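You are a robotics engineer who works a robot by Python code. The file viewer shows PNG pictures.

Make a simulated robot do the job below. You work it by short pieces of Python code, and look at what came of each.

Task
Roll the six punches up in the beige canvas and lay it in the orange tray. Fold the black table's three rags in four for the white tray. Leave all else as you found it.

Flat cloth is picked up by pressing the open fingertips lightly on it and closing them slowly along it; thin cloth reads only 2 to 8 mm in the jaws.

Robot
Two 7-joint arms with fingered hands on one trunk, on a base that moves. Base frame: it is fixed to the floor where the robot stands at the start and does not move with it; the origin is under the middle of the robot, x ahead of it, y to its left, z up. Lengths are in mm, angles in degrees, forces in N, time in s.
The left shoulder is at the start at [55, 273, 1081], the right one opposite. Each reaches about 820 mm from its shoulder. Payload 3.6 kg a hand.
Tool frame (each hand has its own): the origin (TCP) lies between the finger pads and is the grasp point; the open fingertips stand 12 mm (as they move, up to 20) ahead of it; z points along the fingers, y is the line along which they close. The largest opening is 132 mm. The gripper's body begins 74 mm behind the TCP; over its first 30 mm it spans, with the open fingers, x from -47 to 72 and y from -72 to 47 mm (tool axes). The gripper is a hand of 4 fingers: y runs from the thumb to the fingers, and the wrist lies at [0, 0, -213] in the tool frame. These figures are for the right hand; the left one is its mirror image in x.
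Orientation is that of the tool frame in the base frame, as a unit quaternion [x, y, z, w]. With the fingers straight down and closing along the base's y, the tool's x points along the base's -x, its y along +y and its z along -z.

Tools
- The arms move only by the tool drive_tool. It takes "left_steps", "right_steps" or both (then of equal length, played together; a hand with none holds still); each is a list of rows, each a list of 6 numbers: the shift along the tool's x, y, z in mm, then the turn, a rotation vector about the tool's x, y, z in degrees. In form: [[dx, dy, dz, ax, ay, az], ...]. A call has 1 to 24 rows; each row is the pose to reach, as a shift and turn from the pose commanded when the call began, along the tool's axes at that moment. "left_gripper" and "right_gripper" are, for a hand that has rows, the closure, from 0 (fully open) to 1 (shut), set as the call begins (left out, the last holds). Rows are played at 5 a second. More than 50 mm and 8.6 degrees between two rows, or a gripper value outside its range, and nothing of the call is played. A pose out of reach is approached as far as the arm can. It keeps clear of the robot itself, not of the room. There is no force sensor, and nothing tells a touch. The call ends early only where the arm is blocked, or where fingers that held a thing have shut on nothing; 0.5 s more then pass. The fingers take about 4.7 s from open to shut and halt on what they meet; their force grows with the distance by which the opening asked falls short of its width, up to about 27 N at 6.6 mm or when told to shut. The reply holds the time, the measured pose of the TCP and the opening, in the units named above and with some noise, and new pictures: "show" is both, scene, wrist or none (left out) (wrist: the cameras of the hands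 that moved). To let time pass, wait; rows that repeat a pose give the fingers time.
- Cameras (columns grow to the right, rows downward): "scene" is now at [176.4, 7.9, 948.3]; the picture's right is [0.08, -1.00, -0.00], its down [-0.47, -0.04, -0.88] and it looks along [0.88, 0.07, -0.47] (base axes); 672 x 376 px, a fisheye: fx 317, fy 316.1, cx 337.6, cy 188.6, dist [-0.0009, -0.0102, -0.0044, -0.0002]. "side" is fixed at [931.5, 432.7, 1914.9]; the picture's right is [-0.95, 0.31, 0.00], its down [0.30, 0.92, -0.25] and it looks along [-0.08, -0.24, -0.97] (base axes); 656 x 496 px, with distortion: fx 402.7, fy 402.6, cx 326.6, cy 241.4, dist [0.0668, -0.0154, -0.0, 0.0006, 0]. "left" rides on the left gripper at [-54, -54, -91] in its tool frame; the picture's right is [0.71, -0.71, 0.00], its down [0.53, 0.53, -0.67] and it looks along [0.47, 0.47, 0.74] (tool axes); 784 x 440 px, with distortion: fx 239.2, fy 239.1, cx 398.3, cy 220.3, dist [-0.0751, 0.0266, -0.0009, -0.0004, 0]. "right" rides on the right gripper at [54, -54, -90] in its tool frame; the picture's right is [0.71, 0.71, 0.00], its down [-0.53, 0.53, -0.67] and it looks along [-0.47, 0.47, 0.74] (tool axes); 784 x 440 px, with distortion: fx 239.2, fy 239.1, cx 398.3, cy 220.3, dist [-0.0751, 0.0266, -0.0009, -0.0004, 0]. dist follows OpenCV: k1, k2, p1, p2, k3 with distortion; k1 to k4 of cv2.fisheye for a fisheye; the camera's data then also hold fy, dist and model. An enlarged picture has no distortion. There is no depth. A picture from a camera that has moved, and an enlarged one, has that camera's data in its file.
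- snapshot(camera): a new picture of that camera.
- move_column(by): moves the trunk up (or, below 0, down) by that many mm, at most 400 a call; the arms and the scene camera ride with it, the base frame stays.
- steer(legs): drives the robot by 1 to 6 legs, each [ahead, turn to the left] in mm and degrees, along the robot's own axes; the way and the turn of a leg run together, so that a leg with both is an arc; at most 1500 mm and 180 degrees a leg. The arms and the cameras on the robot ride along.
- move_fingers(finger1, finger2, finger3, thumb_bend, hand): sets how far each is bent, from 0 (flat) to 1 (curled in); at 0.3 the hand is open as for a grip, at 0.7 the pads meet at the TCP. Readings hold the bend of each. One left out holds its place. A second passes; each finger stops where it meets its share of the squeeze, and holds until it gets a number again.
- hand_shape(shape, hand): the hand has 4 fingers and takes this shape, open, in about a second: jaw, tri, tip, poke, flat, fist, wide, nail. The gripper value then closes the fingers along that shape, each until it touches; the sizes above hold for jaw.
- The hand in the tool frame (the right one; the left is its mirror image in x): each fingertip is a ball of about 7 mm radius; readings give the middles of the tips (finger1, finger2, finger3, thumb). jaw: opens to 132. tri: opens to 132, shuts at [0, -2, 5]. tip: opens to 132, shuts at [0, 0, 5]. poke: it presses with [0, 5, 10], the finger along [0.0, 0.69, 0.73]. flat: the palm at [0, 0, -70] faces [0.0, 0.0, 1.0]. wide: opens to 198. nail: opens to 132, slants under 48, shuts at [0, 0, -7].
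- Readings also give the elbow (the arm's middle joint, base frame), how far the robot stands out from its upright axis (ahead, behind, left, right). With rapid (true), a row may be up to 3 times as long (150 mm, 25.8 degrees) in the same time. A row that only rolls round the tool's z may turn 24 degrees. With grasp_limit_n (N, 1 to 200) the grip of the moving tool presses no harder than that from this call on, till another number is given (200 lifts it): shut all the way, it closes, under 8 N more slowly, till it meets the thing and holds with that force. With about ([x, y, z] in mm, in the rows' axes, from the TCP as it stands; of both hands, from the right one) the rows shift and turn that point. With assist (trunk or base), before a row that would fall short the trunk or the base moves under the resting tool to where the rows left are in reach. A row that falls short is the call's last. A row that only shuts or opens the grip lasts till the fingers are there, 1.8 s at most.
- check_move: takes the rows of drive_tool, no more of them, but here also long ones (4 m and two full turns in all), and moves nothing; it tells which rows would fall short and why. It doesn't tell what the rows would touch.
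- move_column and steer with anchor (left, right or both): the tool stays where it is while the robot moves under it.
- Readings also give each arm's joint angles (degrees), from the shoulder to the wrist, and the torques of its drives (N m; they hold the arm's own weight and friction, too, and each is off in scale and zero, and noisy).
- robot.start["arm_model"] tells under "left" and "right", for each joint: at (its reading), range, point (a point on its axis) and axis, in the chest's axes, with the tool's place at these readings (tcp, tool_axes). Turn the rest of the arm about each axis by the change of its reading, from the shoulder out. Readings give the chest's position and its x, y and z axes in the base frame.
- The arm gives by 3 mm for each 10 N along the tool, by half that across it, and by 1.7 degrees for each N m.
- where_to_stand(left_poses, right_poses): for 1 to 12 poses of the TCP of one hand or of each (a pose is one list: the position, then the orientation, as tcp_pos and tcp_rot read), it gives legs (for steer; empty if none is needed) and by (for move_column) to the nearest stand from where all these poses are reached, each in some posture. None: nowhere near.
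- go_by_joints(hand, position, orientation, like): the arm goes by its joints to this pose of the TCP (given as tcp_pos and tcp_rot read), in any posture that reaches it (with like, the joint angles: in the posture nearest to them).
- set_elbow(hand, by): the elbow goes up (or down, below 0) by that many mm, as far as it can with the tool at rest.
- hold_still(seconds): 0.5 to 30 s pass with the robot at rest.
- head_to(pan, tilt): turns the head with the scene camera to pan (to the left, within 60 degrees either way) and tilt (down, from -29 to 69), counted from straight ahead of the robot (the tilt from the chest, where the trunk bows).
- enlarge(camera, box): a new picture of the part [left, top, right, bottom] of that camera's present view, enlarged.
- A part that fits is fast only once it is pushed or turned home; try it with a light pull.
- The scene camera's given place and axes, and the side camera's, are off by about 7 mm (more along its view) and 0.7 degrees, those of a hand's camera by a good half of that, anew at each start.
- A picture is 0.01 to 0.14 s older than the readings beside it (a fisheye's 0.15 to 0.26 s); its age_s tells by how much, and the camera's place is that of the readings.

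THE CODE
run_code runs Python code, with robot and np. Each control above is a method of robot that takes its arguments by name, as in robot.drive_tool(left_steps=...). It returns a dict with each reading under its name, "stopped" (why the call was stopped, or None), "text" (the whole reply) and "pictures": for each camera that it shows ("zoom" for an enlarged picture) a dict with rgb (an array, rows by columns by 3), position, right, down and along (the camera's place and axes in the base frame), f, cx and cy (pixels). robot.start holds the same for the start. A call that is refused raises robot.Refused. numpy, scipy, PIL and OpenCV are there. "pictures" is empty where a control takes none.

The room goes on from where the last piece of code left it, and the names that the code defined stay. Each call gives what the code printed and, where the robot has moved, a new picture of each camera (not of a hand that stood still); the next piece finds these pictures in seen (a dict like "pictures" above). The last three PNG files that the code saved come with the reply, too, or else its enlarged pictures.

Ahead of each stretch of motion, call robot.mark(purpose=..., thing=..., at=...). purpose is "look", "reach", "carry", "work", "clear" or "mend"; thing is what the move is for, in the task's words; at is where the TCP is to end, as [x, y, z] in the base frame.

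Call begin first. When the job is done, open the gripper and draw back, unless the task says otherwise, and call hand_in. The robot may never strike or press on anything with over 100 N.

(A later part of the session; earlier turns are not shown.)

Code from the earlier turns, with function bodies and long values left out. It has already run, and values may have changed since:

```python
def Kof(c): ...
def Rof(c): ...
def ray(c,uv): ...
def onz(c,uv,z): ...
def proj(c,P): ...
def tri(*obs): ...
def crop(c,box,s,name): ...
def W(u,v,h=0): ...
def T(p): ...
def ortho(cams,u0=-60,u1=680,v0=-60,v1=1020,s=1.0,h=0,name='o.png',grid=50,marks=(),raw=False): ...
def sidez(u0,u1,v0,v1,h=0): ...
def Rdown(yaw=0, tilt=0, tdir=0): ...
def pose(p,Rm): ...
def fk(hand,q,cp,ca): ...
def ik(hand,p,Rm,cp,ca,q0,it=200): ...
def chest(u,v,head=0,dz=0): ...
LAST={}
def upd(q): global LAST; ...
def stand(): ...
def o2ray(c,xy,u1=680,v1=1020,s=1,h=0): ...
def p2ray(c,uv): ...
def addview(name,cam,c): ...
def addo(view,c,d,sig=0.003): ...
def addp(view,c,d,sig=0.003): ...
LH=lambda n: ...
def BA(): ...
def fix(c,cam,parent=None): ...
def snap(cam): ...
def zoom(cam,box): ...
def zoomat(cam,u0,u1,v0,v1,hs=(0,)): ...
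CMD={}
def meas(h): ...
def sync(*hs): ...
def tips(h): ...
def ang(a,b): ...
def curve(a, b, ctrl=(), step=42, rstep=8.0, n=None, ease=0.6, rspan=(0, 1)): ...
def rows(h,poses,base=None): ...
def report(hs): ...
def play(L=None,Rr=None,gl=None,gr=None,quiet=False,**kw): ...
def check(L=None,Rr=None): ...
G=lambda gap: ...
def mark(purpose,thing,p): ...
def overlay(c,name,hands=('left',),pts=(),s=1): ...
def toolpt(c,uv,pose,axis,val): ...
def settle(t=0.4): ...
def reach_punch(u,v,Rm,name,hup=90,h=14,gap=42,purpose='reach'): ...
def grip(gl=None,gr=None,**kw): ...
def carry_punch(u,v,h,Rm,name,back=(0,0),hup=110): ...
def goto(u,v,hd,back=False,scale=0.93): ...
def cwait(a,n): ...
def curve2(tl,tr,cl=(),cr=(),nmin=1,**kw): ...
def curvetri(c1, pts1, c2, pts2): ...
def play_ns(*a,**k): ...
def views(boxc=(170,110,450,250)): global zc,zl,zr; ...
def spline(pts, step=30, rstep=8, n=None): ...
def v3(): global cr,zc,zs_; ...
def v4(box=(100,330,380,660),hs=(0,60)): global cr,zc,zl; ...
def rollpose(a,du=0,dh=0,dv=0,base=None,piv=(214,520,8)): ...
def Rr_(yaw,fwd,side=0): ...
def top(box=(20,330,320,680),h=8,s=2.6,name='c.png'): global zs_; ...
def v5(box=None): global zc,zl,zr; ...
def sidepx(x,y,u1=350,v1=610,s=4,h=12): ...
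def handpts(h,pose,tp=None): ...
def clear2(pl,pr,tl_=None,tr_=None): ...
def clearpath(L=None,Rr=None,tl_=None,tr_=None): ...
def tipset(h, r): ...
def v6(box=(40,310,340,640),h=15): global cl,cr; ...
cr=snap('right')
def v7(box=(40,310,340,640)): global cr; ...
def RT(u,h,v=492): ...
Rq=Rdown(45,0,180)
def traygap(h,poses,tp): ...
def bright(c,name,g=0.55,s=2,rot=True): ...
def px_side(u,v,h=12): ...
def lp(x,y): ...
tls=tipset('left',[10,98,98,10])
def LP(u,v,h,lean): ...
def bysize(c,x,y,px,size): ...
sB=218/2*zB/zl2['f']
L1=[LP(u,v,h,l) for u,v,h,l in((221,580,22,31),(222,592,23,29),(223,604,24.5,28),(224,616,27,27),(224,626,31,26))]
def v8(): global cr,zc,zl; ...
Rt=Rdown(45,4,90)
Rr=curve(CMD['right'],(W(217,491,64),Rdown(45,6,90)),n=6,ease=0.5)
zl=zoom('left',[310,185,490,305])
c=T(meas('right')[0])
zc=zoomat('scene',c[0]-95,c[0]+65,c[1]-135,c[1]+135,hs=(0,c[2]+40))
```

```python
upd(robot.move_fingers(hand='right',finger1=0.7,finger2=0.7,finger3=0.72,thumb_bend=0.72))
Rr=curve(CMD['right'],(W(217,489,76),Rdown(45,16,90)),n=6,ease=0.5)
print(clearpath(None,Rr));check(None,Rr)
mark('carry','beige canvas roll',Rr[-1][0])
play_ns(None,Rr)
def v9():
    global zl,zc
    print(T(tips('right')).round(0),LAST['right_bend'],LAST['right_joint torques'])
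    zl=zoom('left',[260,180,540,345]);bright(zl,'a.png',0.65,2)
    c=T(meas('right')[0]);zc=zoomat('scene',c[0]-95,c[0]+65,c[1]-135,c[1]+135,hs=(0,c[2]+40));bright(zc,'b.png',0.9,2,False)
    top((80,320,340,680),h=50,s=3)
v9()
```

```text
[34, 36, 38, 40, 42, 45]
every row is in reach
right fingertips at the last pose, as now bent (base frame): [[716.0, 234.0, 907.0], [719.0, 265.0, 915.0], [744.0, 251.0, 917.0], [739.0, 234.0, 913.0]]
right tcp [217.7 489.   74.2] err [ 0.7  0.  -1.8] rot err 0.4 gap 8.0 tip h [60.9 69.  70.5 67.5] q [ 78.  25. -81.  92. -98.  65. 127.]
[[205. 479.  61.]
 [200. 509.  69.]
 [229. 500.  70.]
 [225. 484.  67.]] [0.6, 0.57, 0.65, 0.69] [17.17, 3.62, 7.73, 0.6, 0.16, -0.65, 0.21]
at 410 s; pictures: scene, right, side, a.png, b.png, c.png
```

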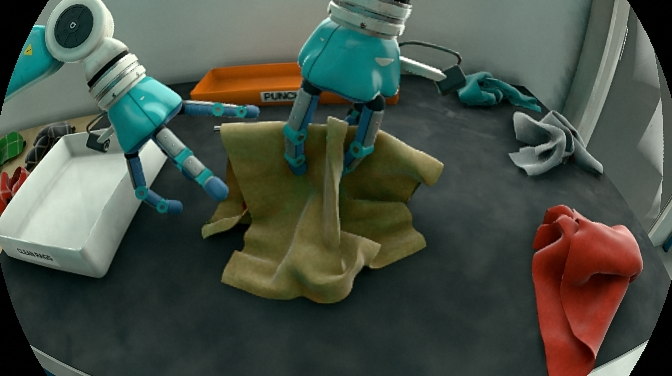

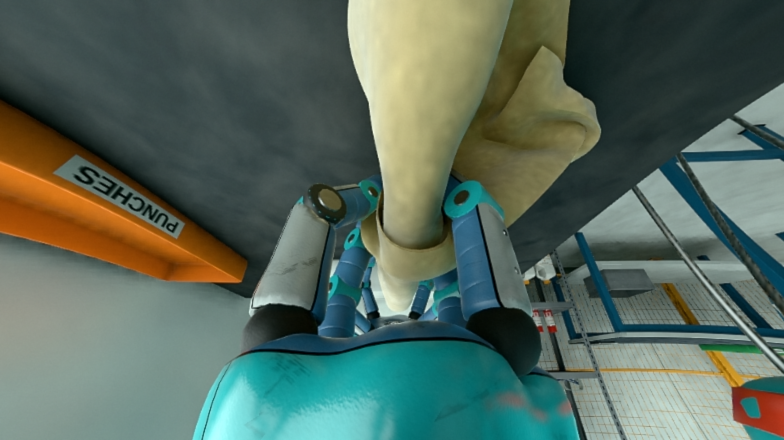

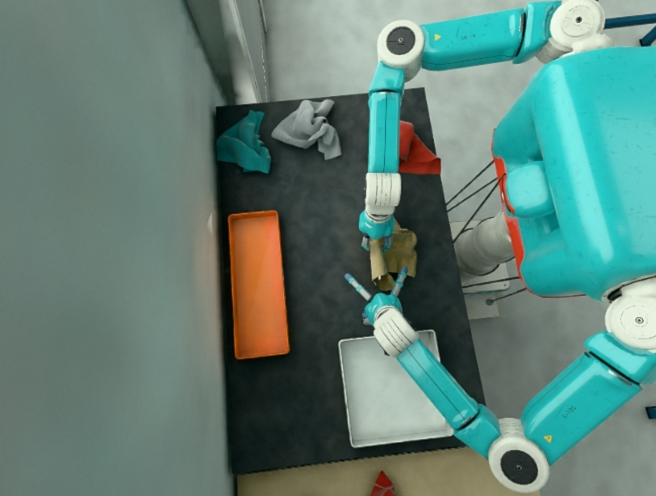

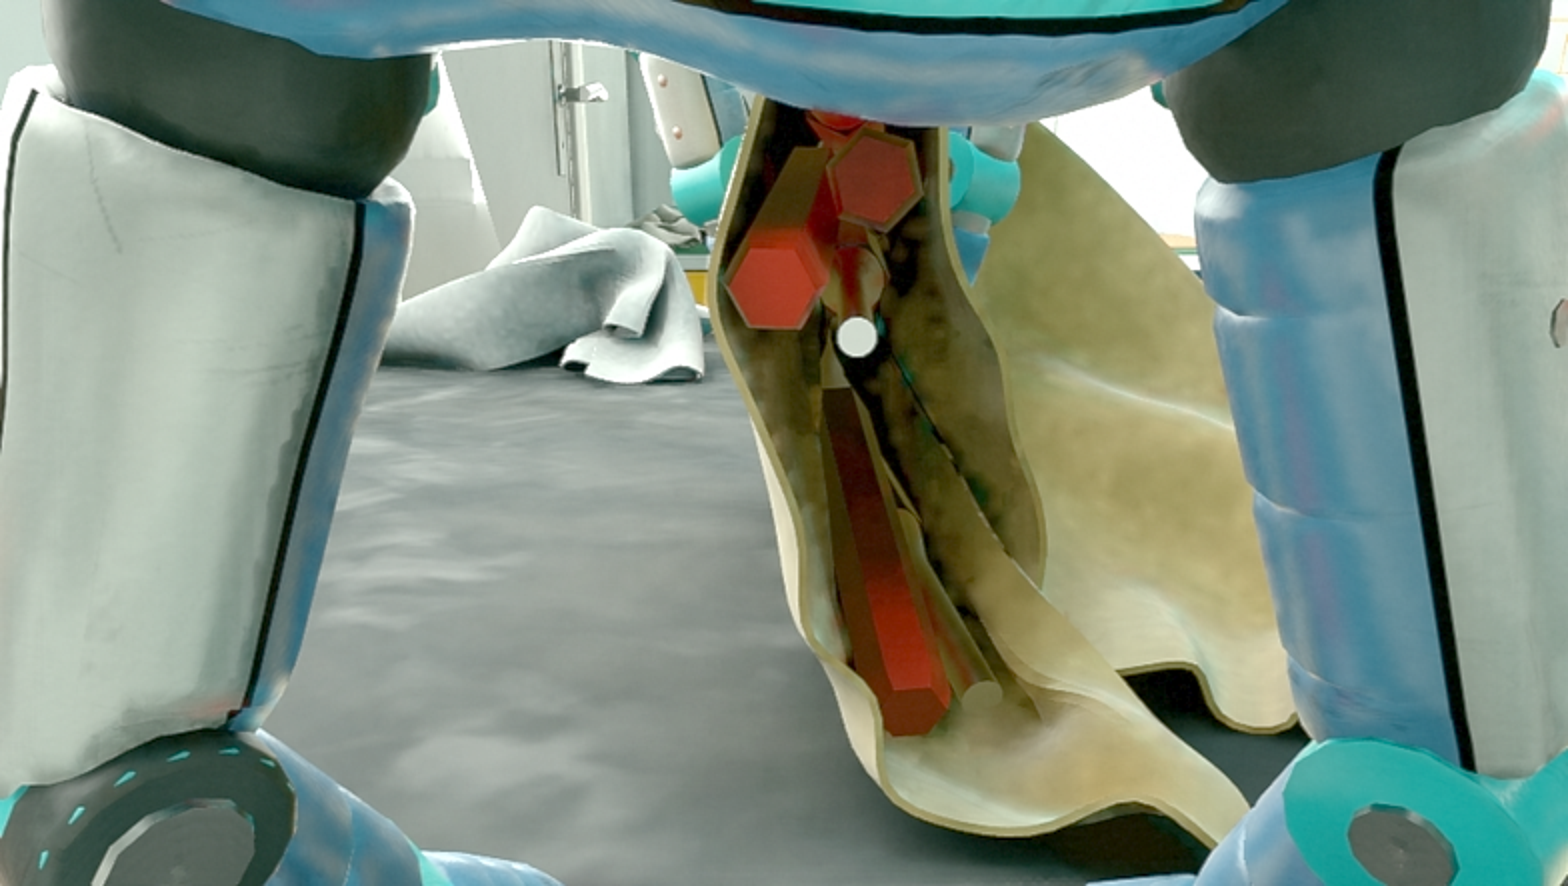

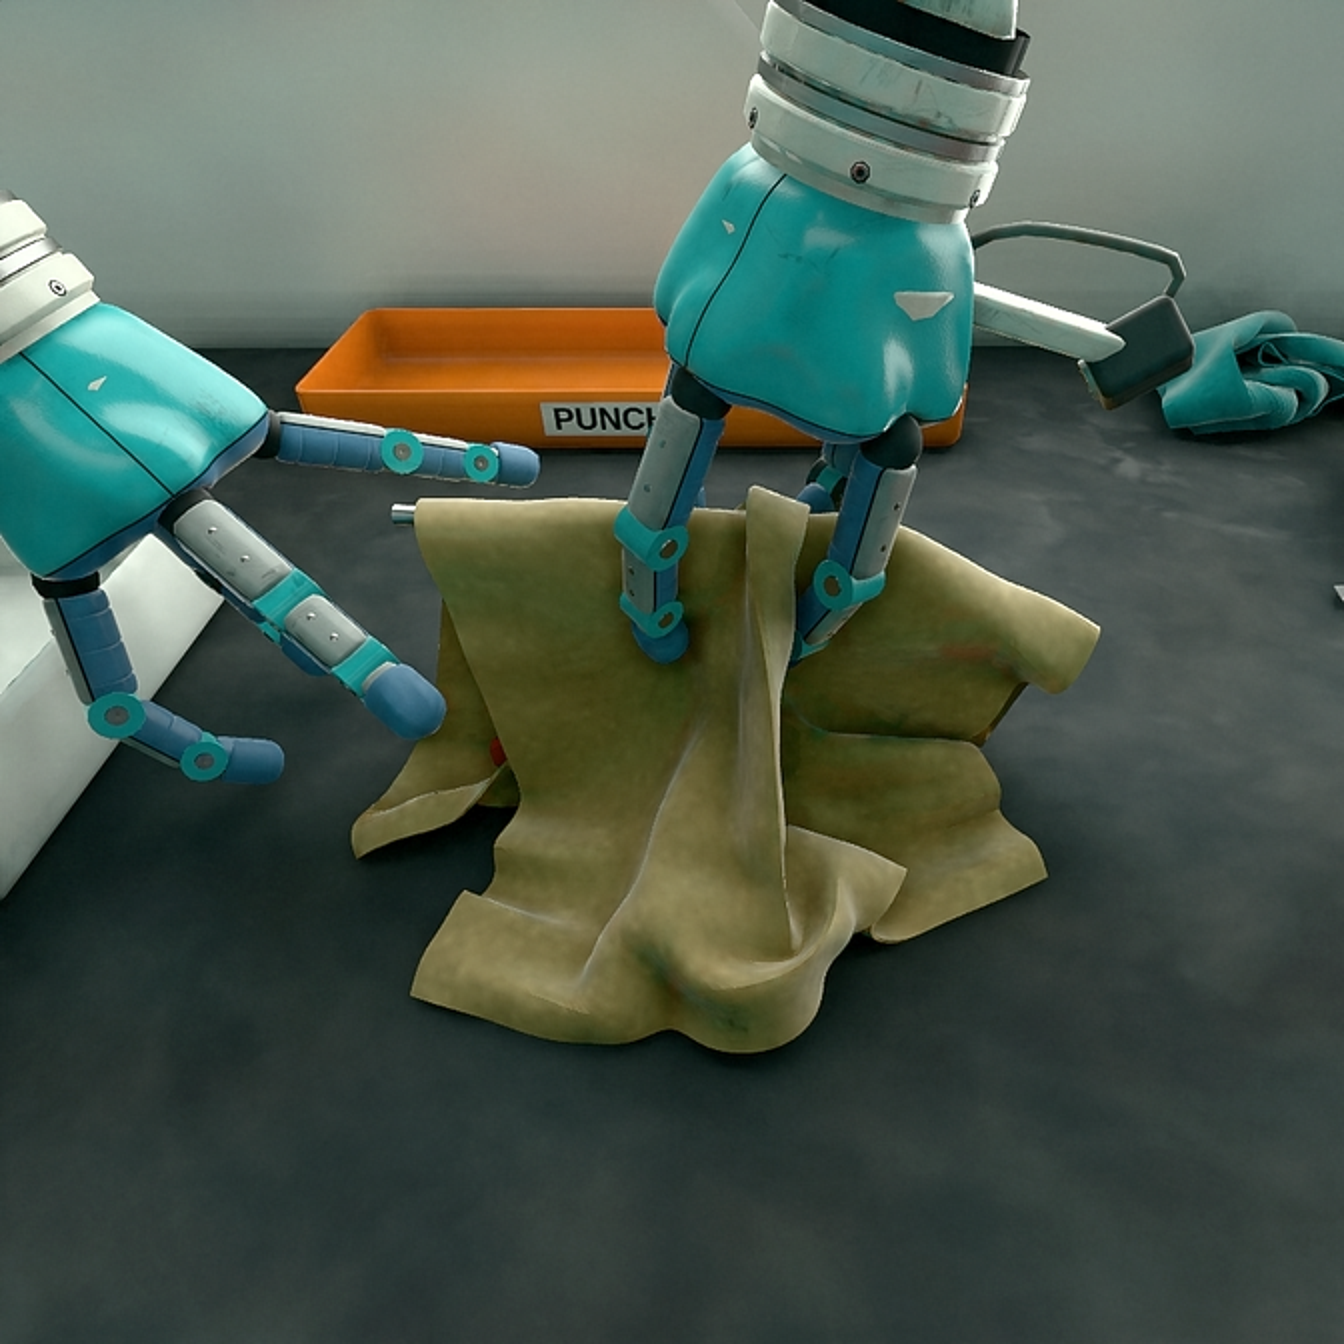

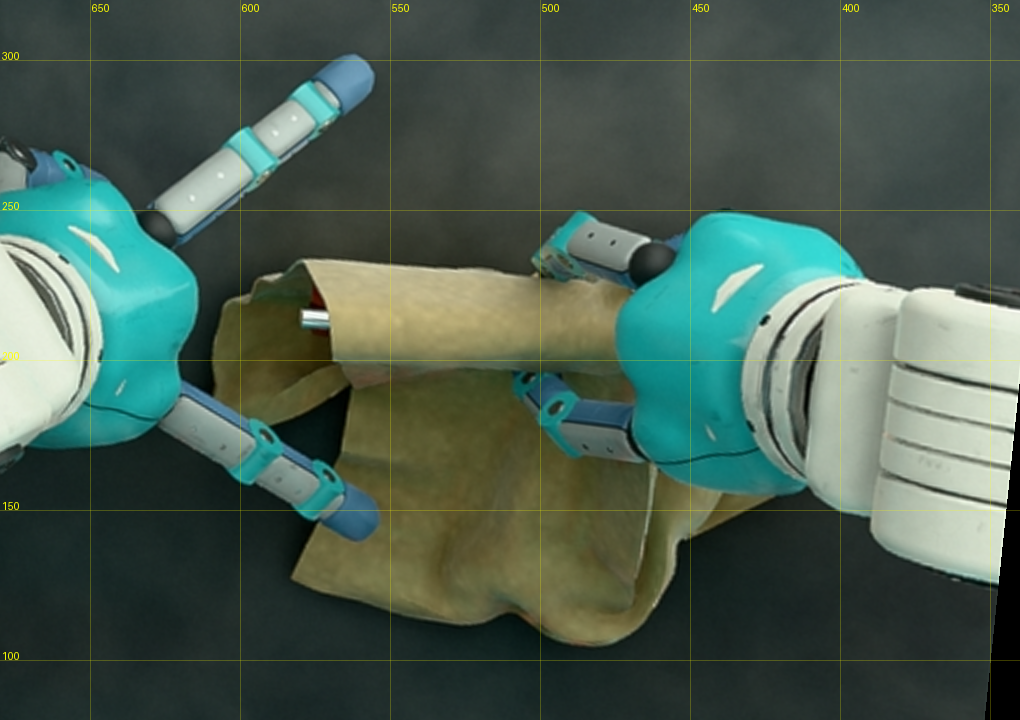

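```python
H,Wd=zl['rgb'].shape[:2]
p,e=tri((zc,(492/2,755/2)),(zl,lp(912,712)));print('C end',T(p),e)
print('C',bysize(zl,912,712,72,sB),'B',bysize(zl,773,291,94,sB),'E',bysize(zl,876,178,84,sB),'D',bysize(zl,856,337,40,4.1),'F',bysize(zl,982,695,40,5.15))
z2=zoom('left',[345,190,440,320]);bright(z2,'a.png',0.4,2)
z3=zoomat('scene',140,260,350,490,hs=(0,90));bright(z3,'b.png',0.7,2,False)
cr=snap('right');bright(cr,'c.png',0.9,2,False)
print(T(zl['position']))
```

```text
C end [205.2 568.4  12.6] [2.0, 2.0]
C [207.6 576.9  17.8] B [226.4 597.1  75.3] E [214.5 575.7  86.5] D [217.8 603.4  71.4] F [199.7 587.1  24.7]
[223.8 733.9  86.8]
at 410 s; pictures: a.png, b.png, c.png
```

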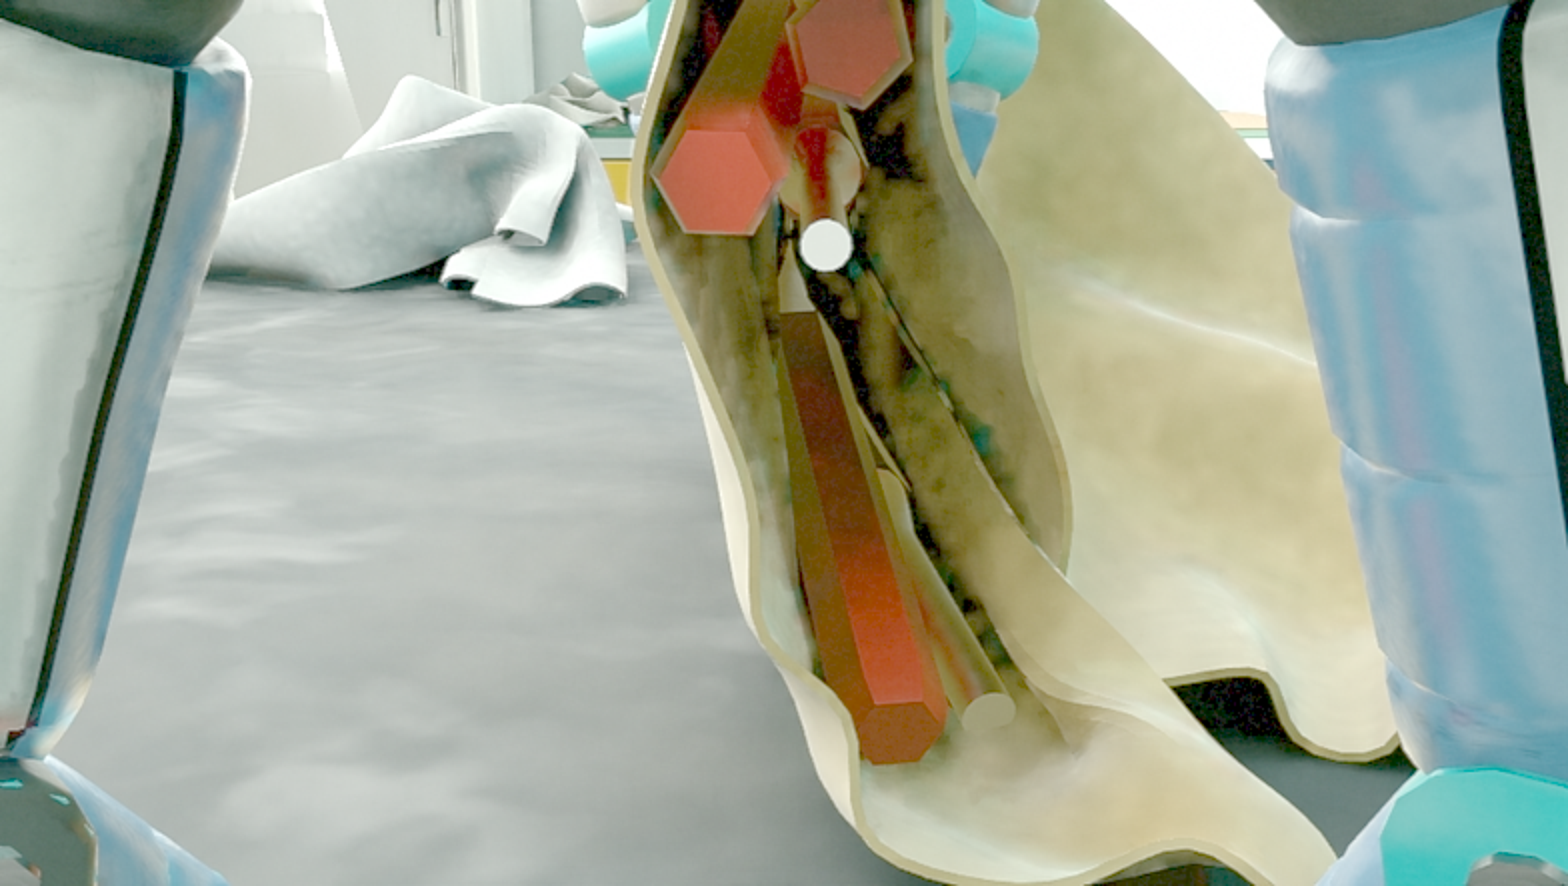

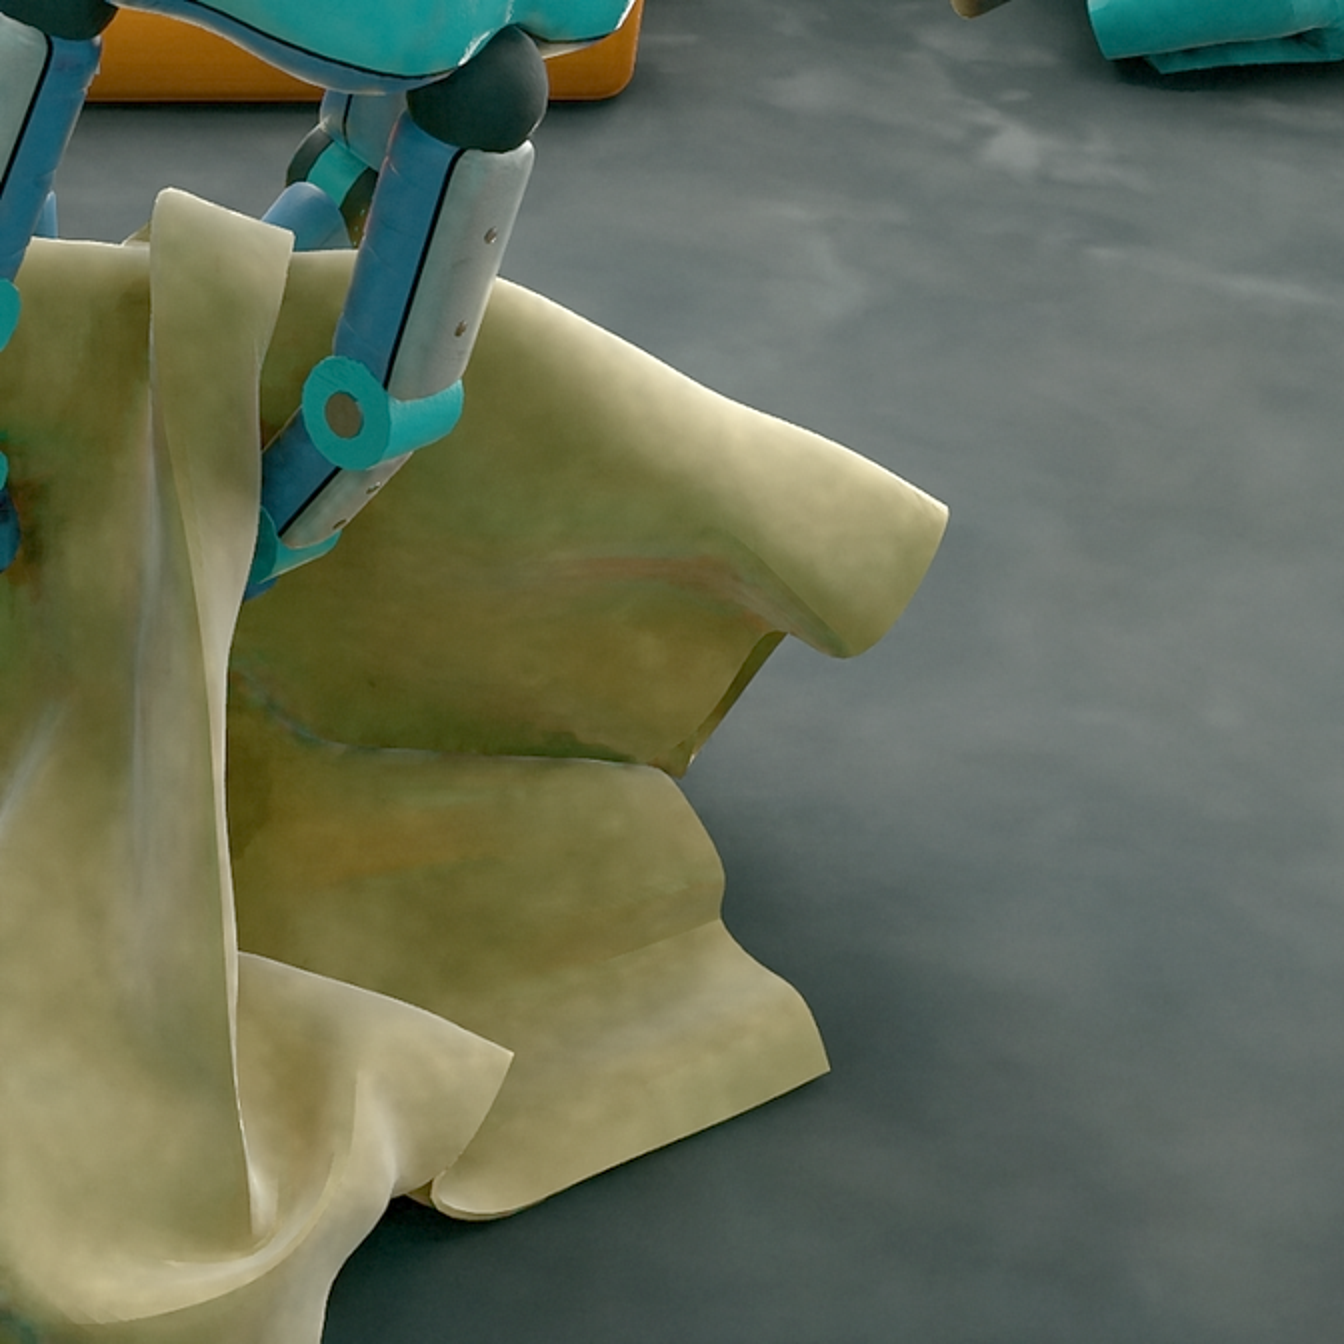

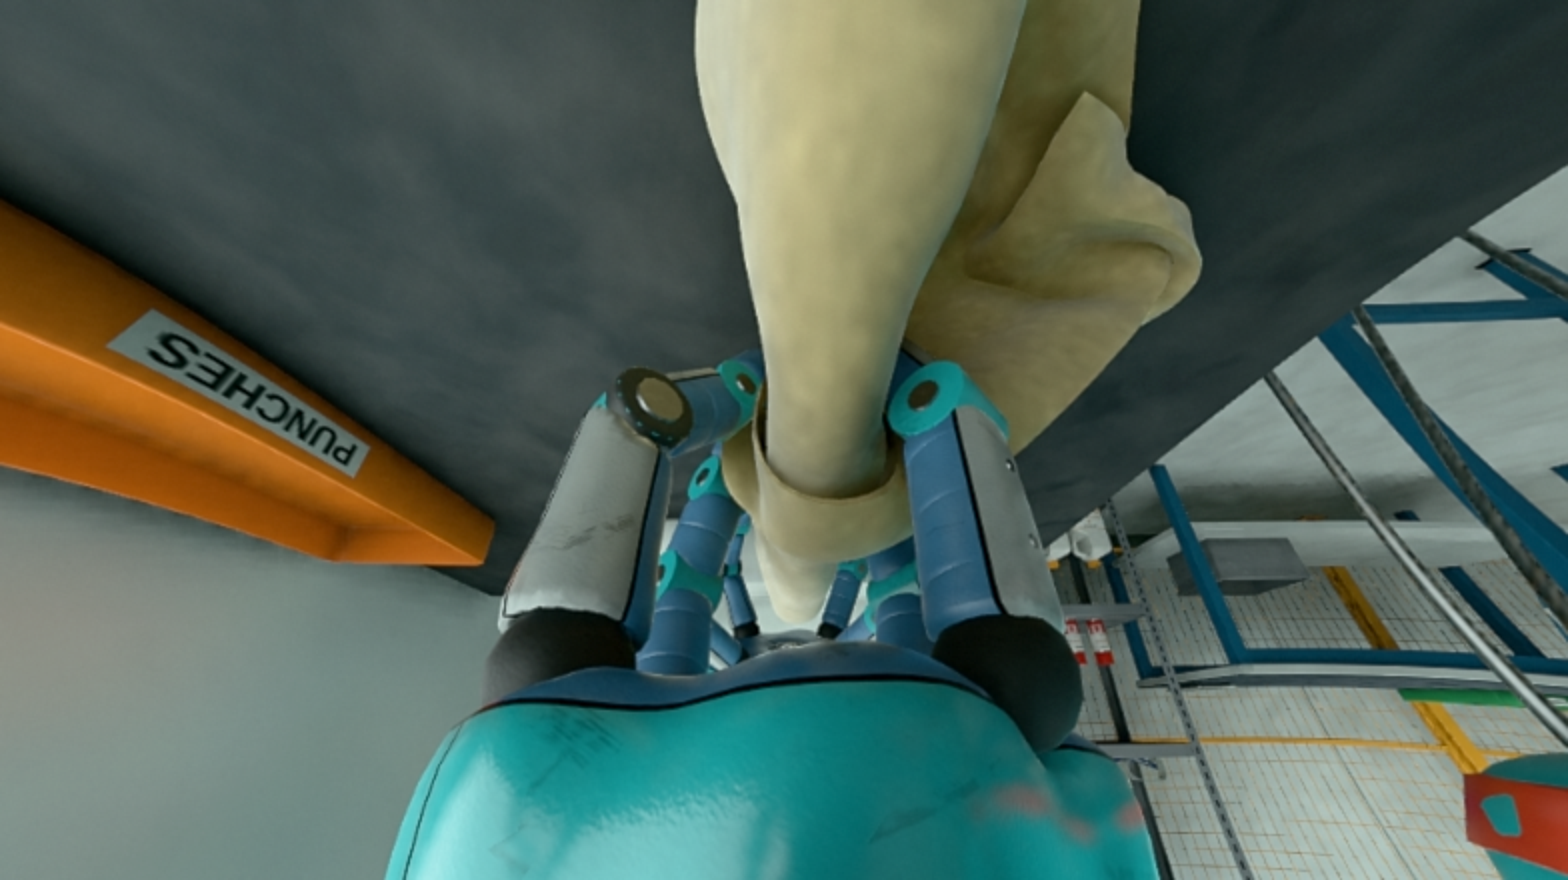

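```python
tr=(W(262,492,24),Rdown(45,0,90))
tl=(W(190,640,130),Rdown(100,12,-90))
Rr=curve(CMD['right'],tr,ctrl=[W(252,490,68)],n=10,rspan=(0,0.7))
L=curve(CMD['left'],tl,ctrl=[W(220,640,100)],n=8)
print(clearpath(L,Rr),traygap('left',L,None));check(L,Rr)
mark('mend','beige canvas roll',tr[0])
play_ns(L,Rr)
print(T(tips('right')).round(0),LAST['right_bend'])
cl=snap('left');bright(cl,'a.png',0.8,2)
zc=zoomat('scene',130,320,360,630,hs=(0,60));bright(zc,'b.png',0.9,2,False)
top((80,340,340,680),h=15,s=3)
```

```text
[40, 29, 25, 27, 19, 13, 15, 22, 24, 24] [32, 32, 36, 42, 49, 55, 62, 69]
every row is in reach
left fingertips at the last pose, as now bent (base frame): [[737.0, 433.0, 963.0], [637.0, 402.0, 992.0], [734.0, 301.0, 1008.0], [773.0, 394.0, 971.0]]
right fingertips at the last pose, as now bent (base frame): [[760.0, 224.0, 859.0], [764.0, 256.0, 858.0], [789.0, 242.0, 862.0], [783.0, 226.0, 863.0]]
left tcp [189.1 640.9 128.8] err [-0.9  0.9 -1.2] rot err 0.3 gap 38.8 tip h [116.1 145.  160.8 124.1] q [ 58.  56. -55. 120. -97.  85.  82.]
right tcp [263.5 495.3  34.8] err [ 1.5  3.3 10.8] rot err 0.7 gap 5.6 tip h [25.5 26.  28.6 27.8] q [ 82.   9. -86.  64. -94.  74. 116.]
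[[251. 483.  25.]
 [248. 511.  26.]
 [272. 504.  29.]
 [271. 488.  28.]] [0.62, 0.59, 0.65, 0.69]
at 413 s; pictures: scene, right, left, side, a.png, b.png, c.png
```

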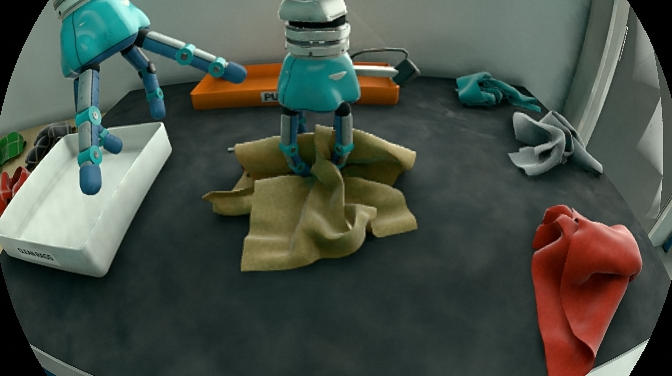

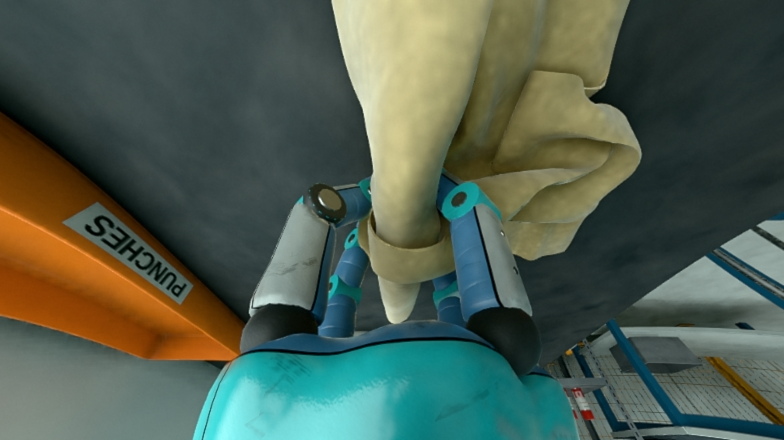

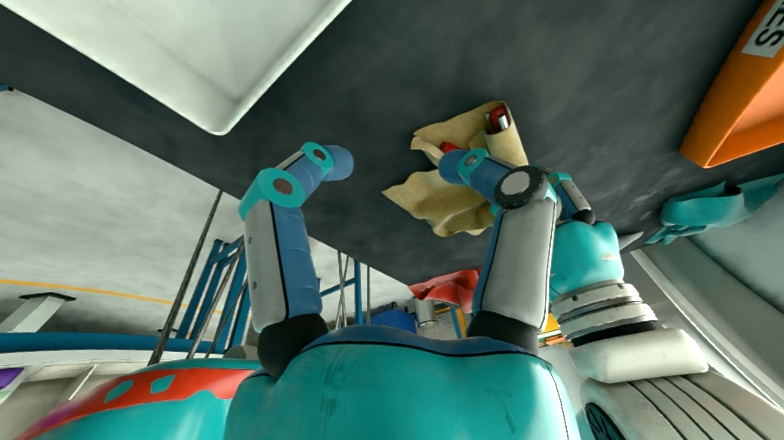

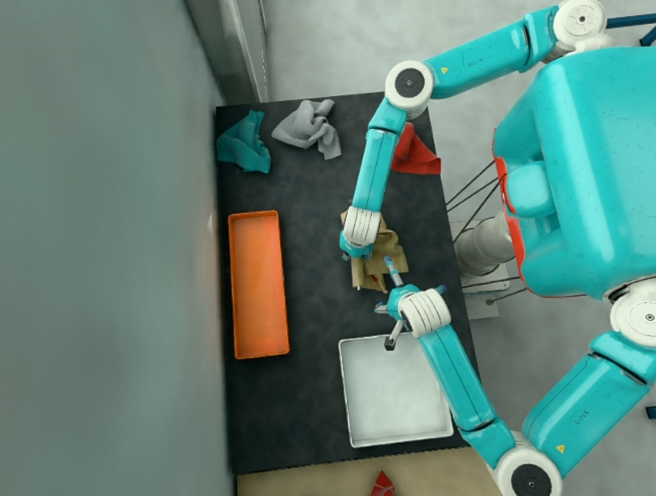

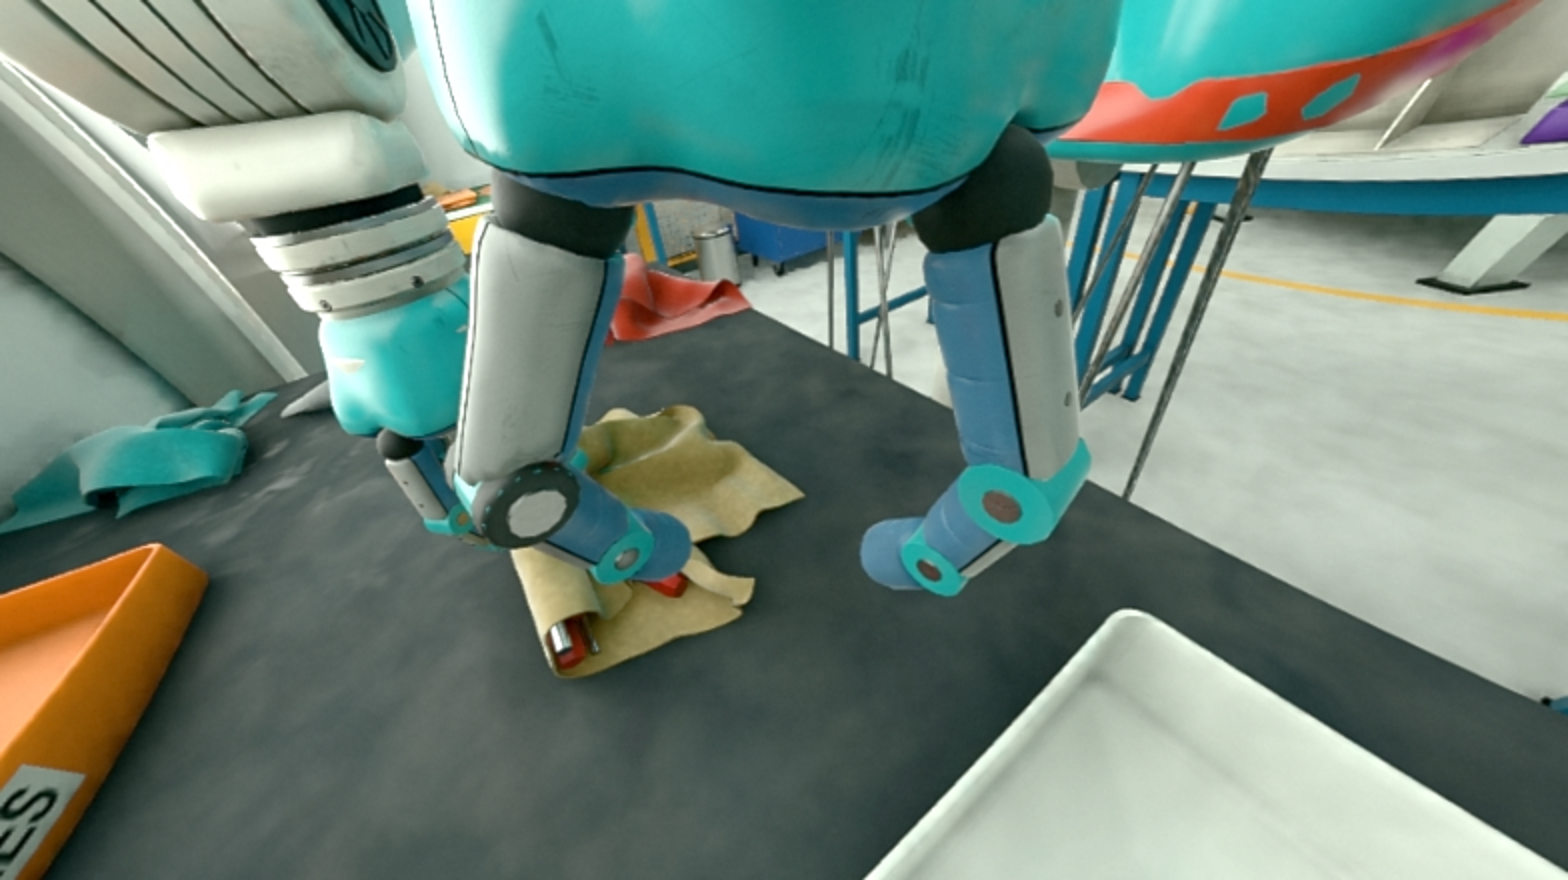

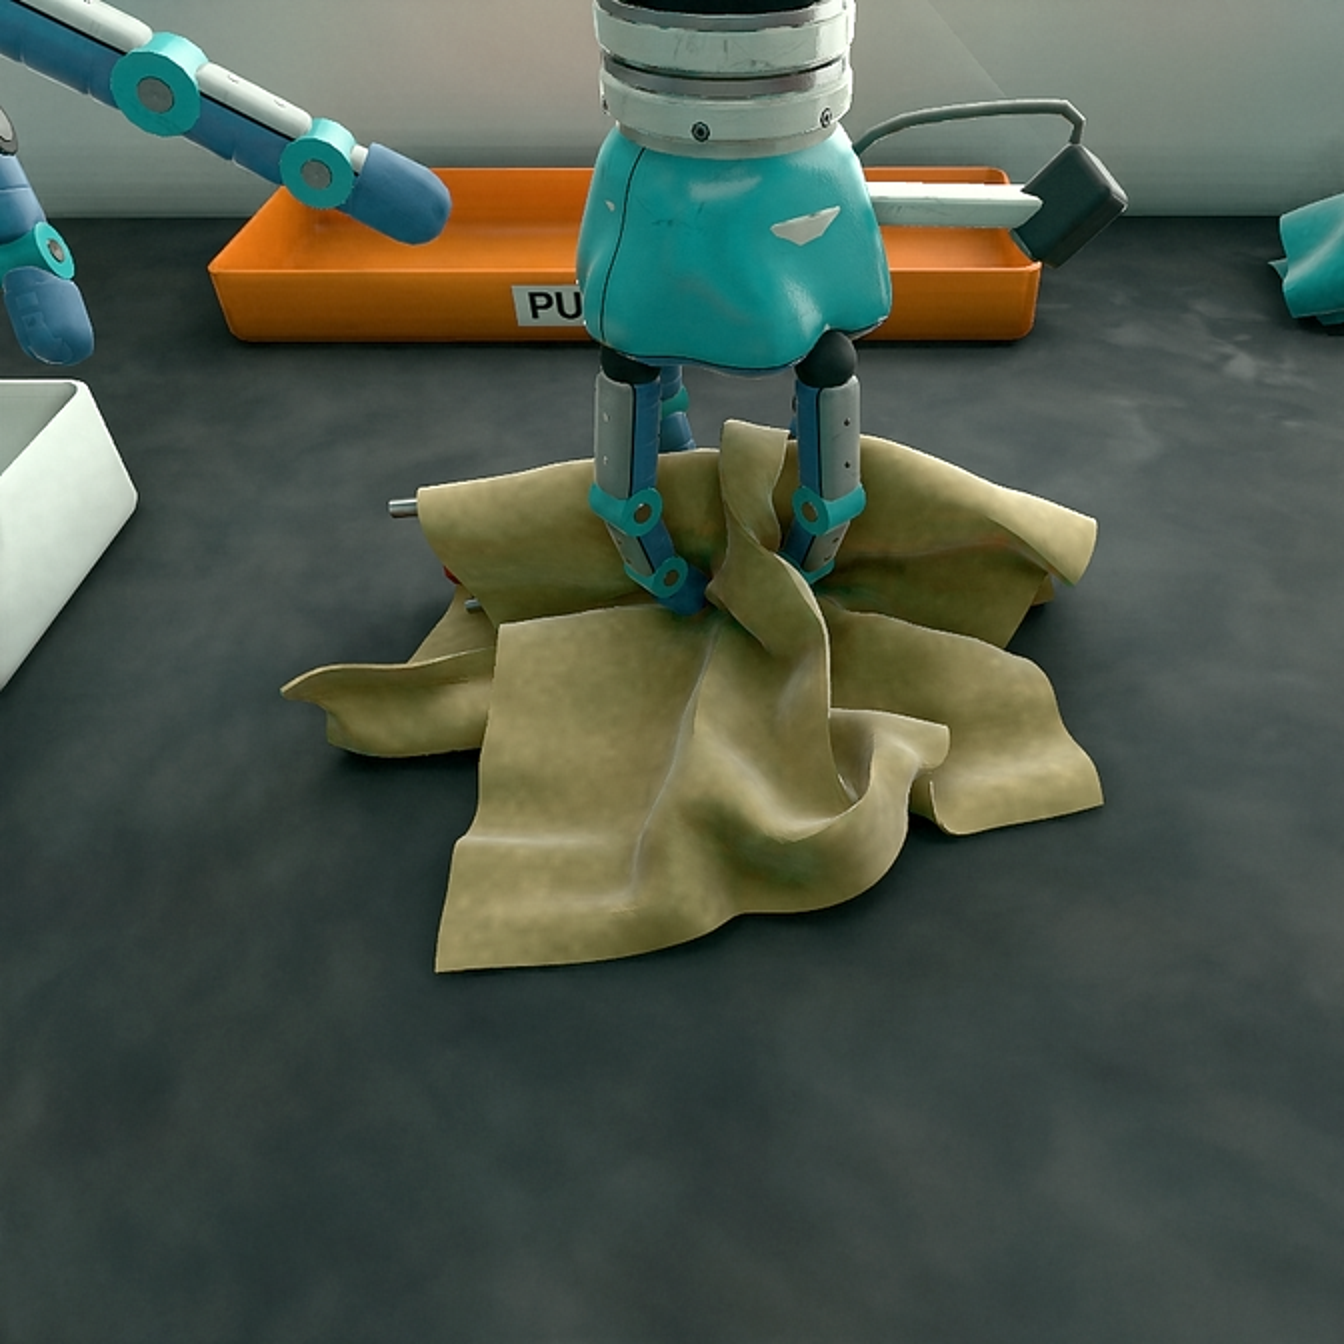

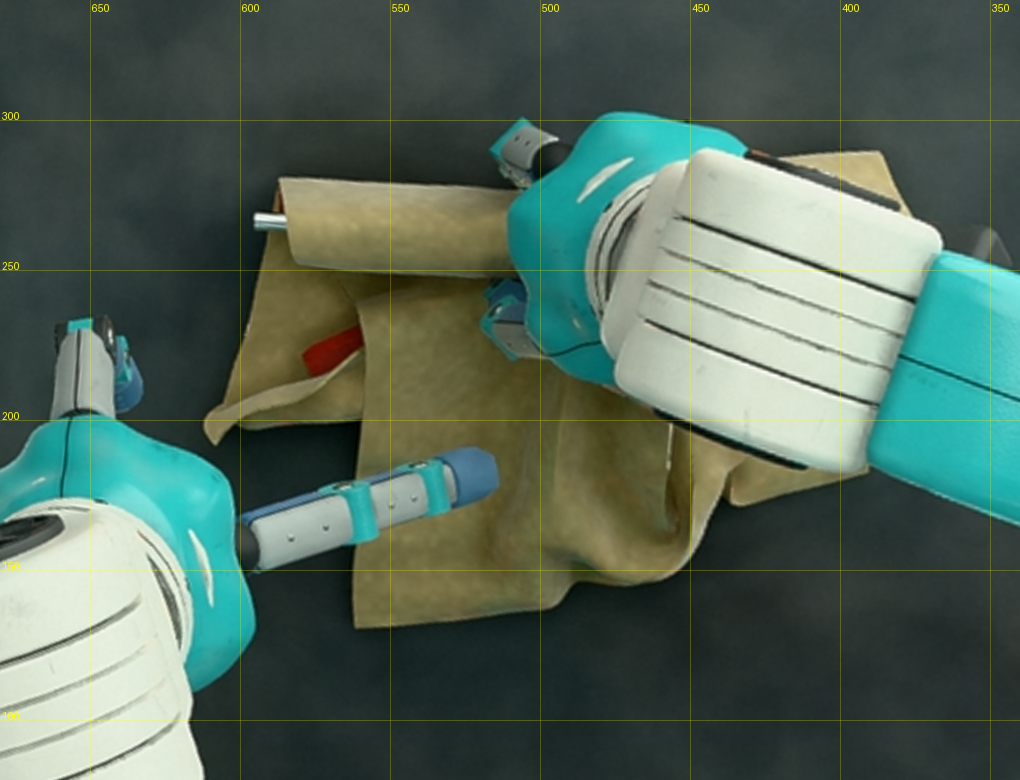

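```python
mark('clear','beige canvas roll',W(200,400,130))
play_ns(None,curve(CMD['right'],(W(265,492,32),Rdown(45)),n=2))
upd(robot.move_fingers(hand='right',finger1=0.4,finger2=0.4,finger3=0.4,thumb_bend=0.4))
play_ns(None,[CMD['right']]*4,quiet=True)
print(LAST['right_bend'],LAST['right_finger_gap'])
cr=snap('right');bright(cr,'a.png',0.9,2,False)
zc=zoomat('scene',130,320,360,630,hs=(0,60));bright(zc,'b.png',0.9,1,False)
report(['right'])
```

```text
right tcp [265.1 493.7  34.6] err [0.1 1.7 2.6] rot err 0.5 gap 5.2 tip h [25.3 25.8 28.4 27.7] q [ 82.   9. -86.  64. -94.  75. 116.]
[0.4, 0.4, 0.4, 0.42] 63.2
right tcp [265.5 491.9  30.3] err [ 0.5 -0.1 -1.7] rot err 0.5 gap 63.2 tip h [23.5 25.2 25.  23.8] q [ 82.   9. -86.  64. -95.  74. 116.]
at 416 s; pictures: scene, right, side, a.png, b.png
```

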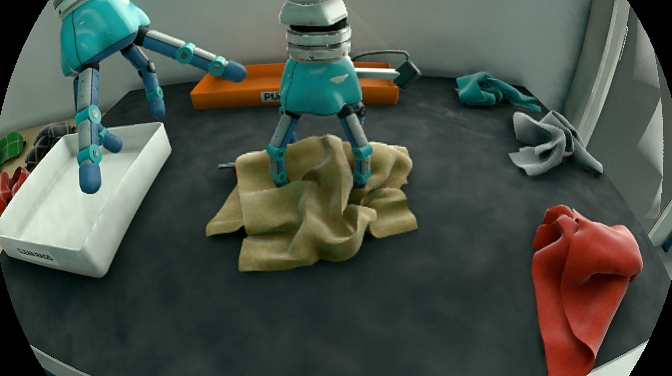

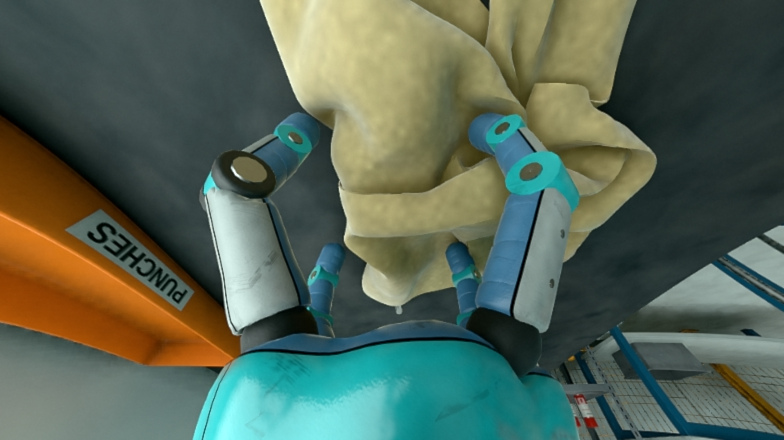

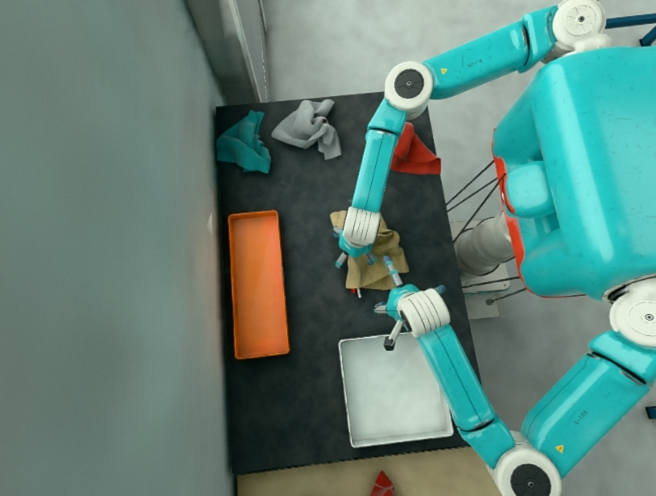

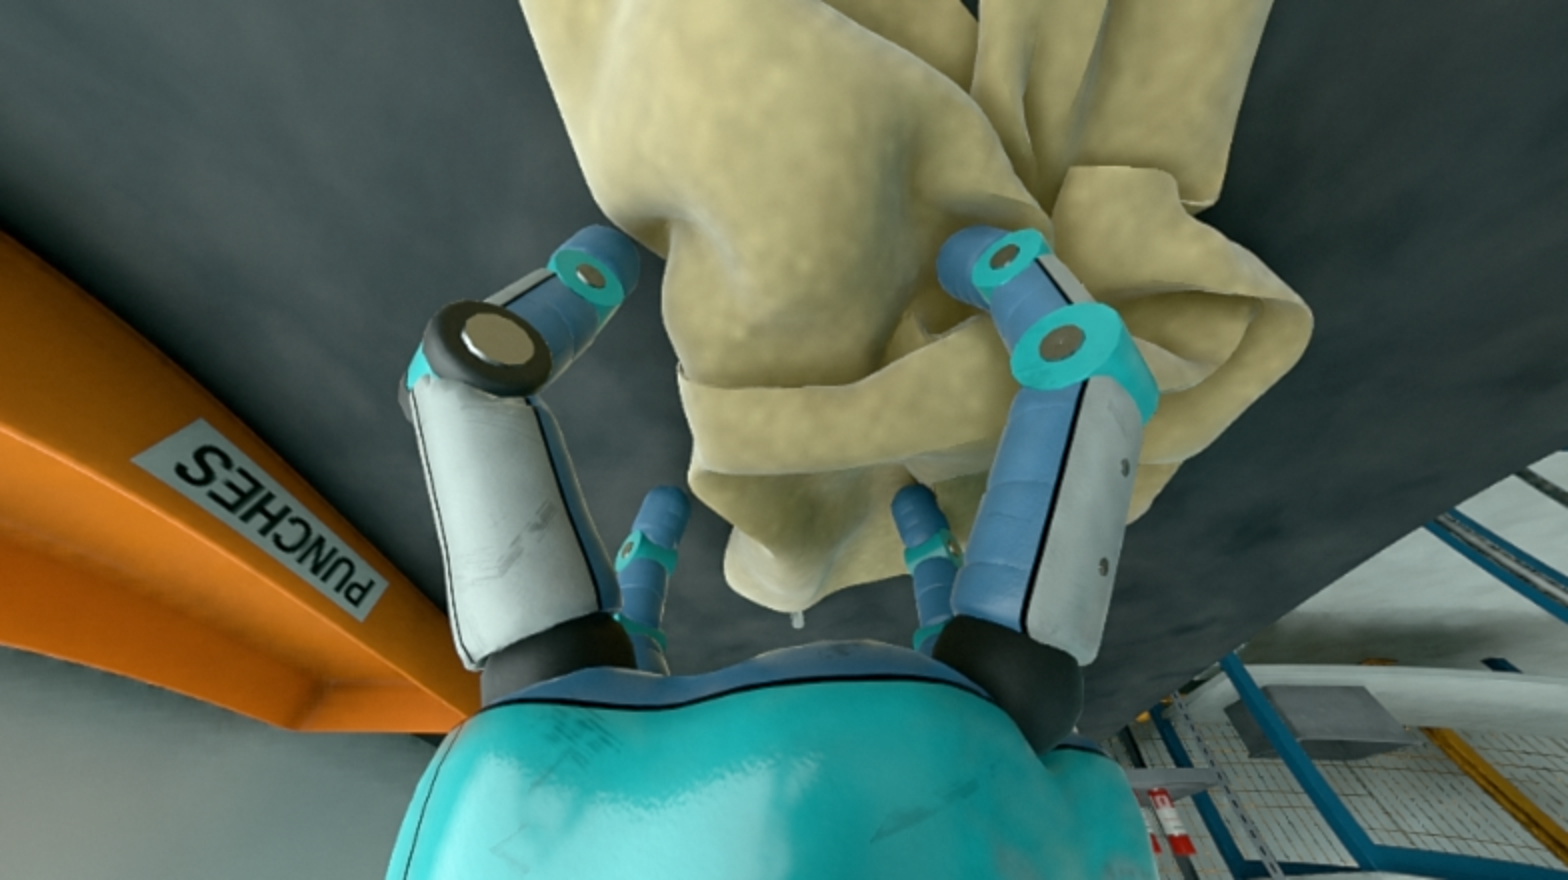

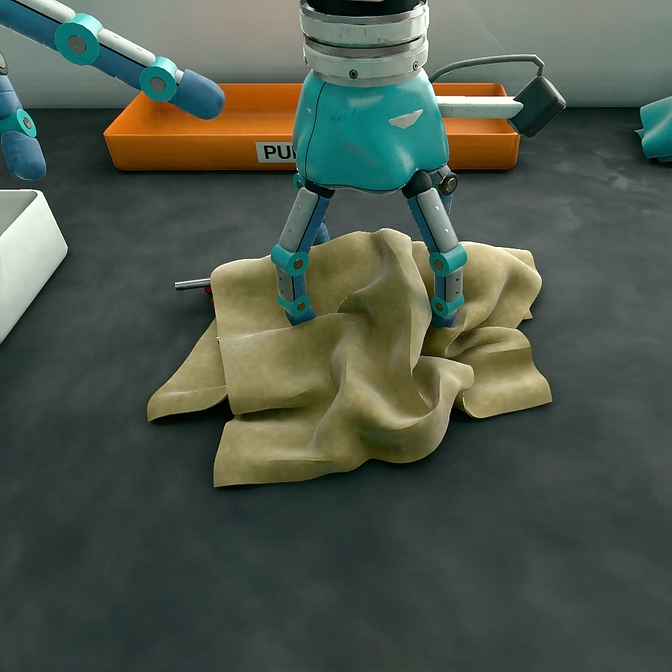

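```python
mark('reach','beige canvas',W(205,385,110))
tr=(W(215,375,115),Rdown(90));tl=(W(165,600,110),Rdown(90))
Rr=curve(CMD['right'],tr,ctrl=[W(265,490,110),W(245,440,125)])
play_ns(None,Rr[:3],quiet=True)
upd(robot.hand_shape(shape='tip',hand='right'));upd(robot.hand_shape(shape='tip',hand='left'))
L,Rr=curve2(tl,tr,cr=[W(245,430,125)],nmin=6)
print(clearpath(L,Rr),traygap('left',L,None))
play_ns(L,Rr,G(56),G(56))
cl=snap('left');cr=snap('right')
ortho(cl,80,340,440,680,3.2,6,'a.png');ortho(cr,80,340,310,550,3.2,6,'b.png')
zc=zoomat('scene',120,320,360,630,hs=(0,50));bright(zc,'c.png',0.9,2,False)
```

```text
[47, 58, 58, 54, 49, 46] [58, 58, 58, 58, 60, 61]
left tcp [164.9 600.3 109.9] err [-0.1  0.3 -0.1] rot err 0.5 gap 52.8 tip h [117.3 106.4 116.3 106. ] q [  65.   44.  -65.  119. -103.   95.   86.]
right tcp [214.3 375.  113.6] err [-0.7  0.  -1.4] rot err 0.5 gap 52.8 tip h [120.  109.3 123.2 109.8] q [ 85.  37. -83. 103. -93.  79.  82.]
at 421 s; pictures: scene, right, left, side, a.png, b.png, c.png
```

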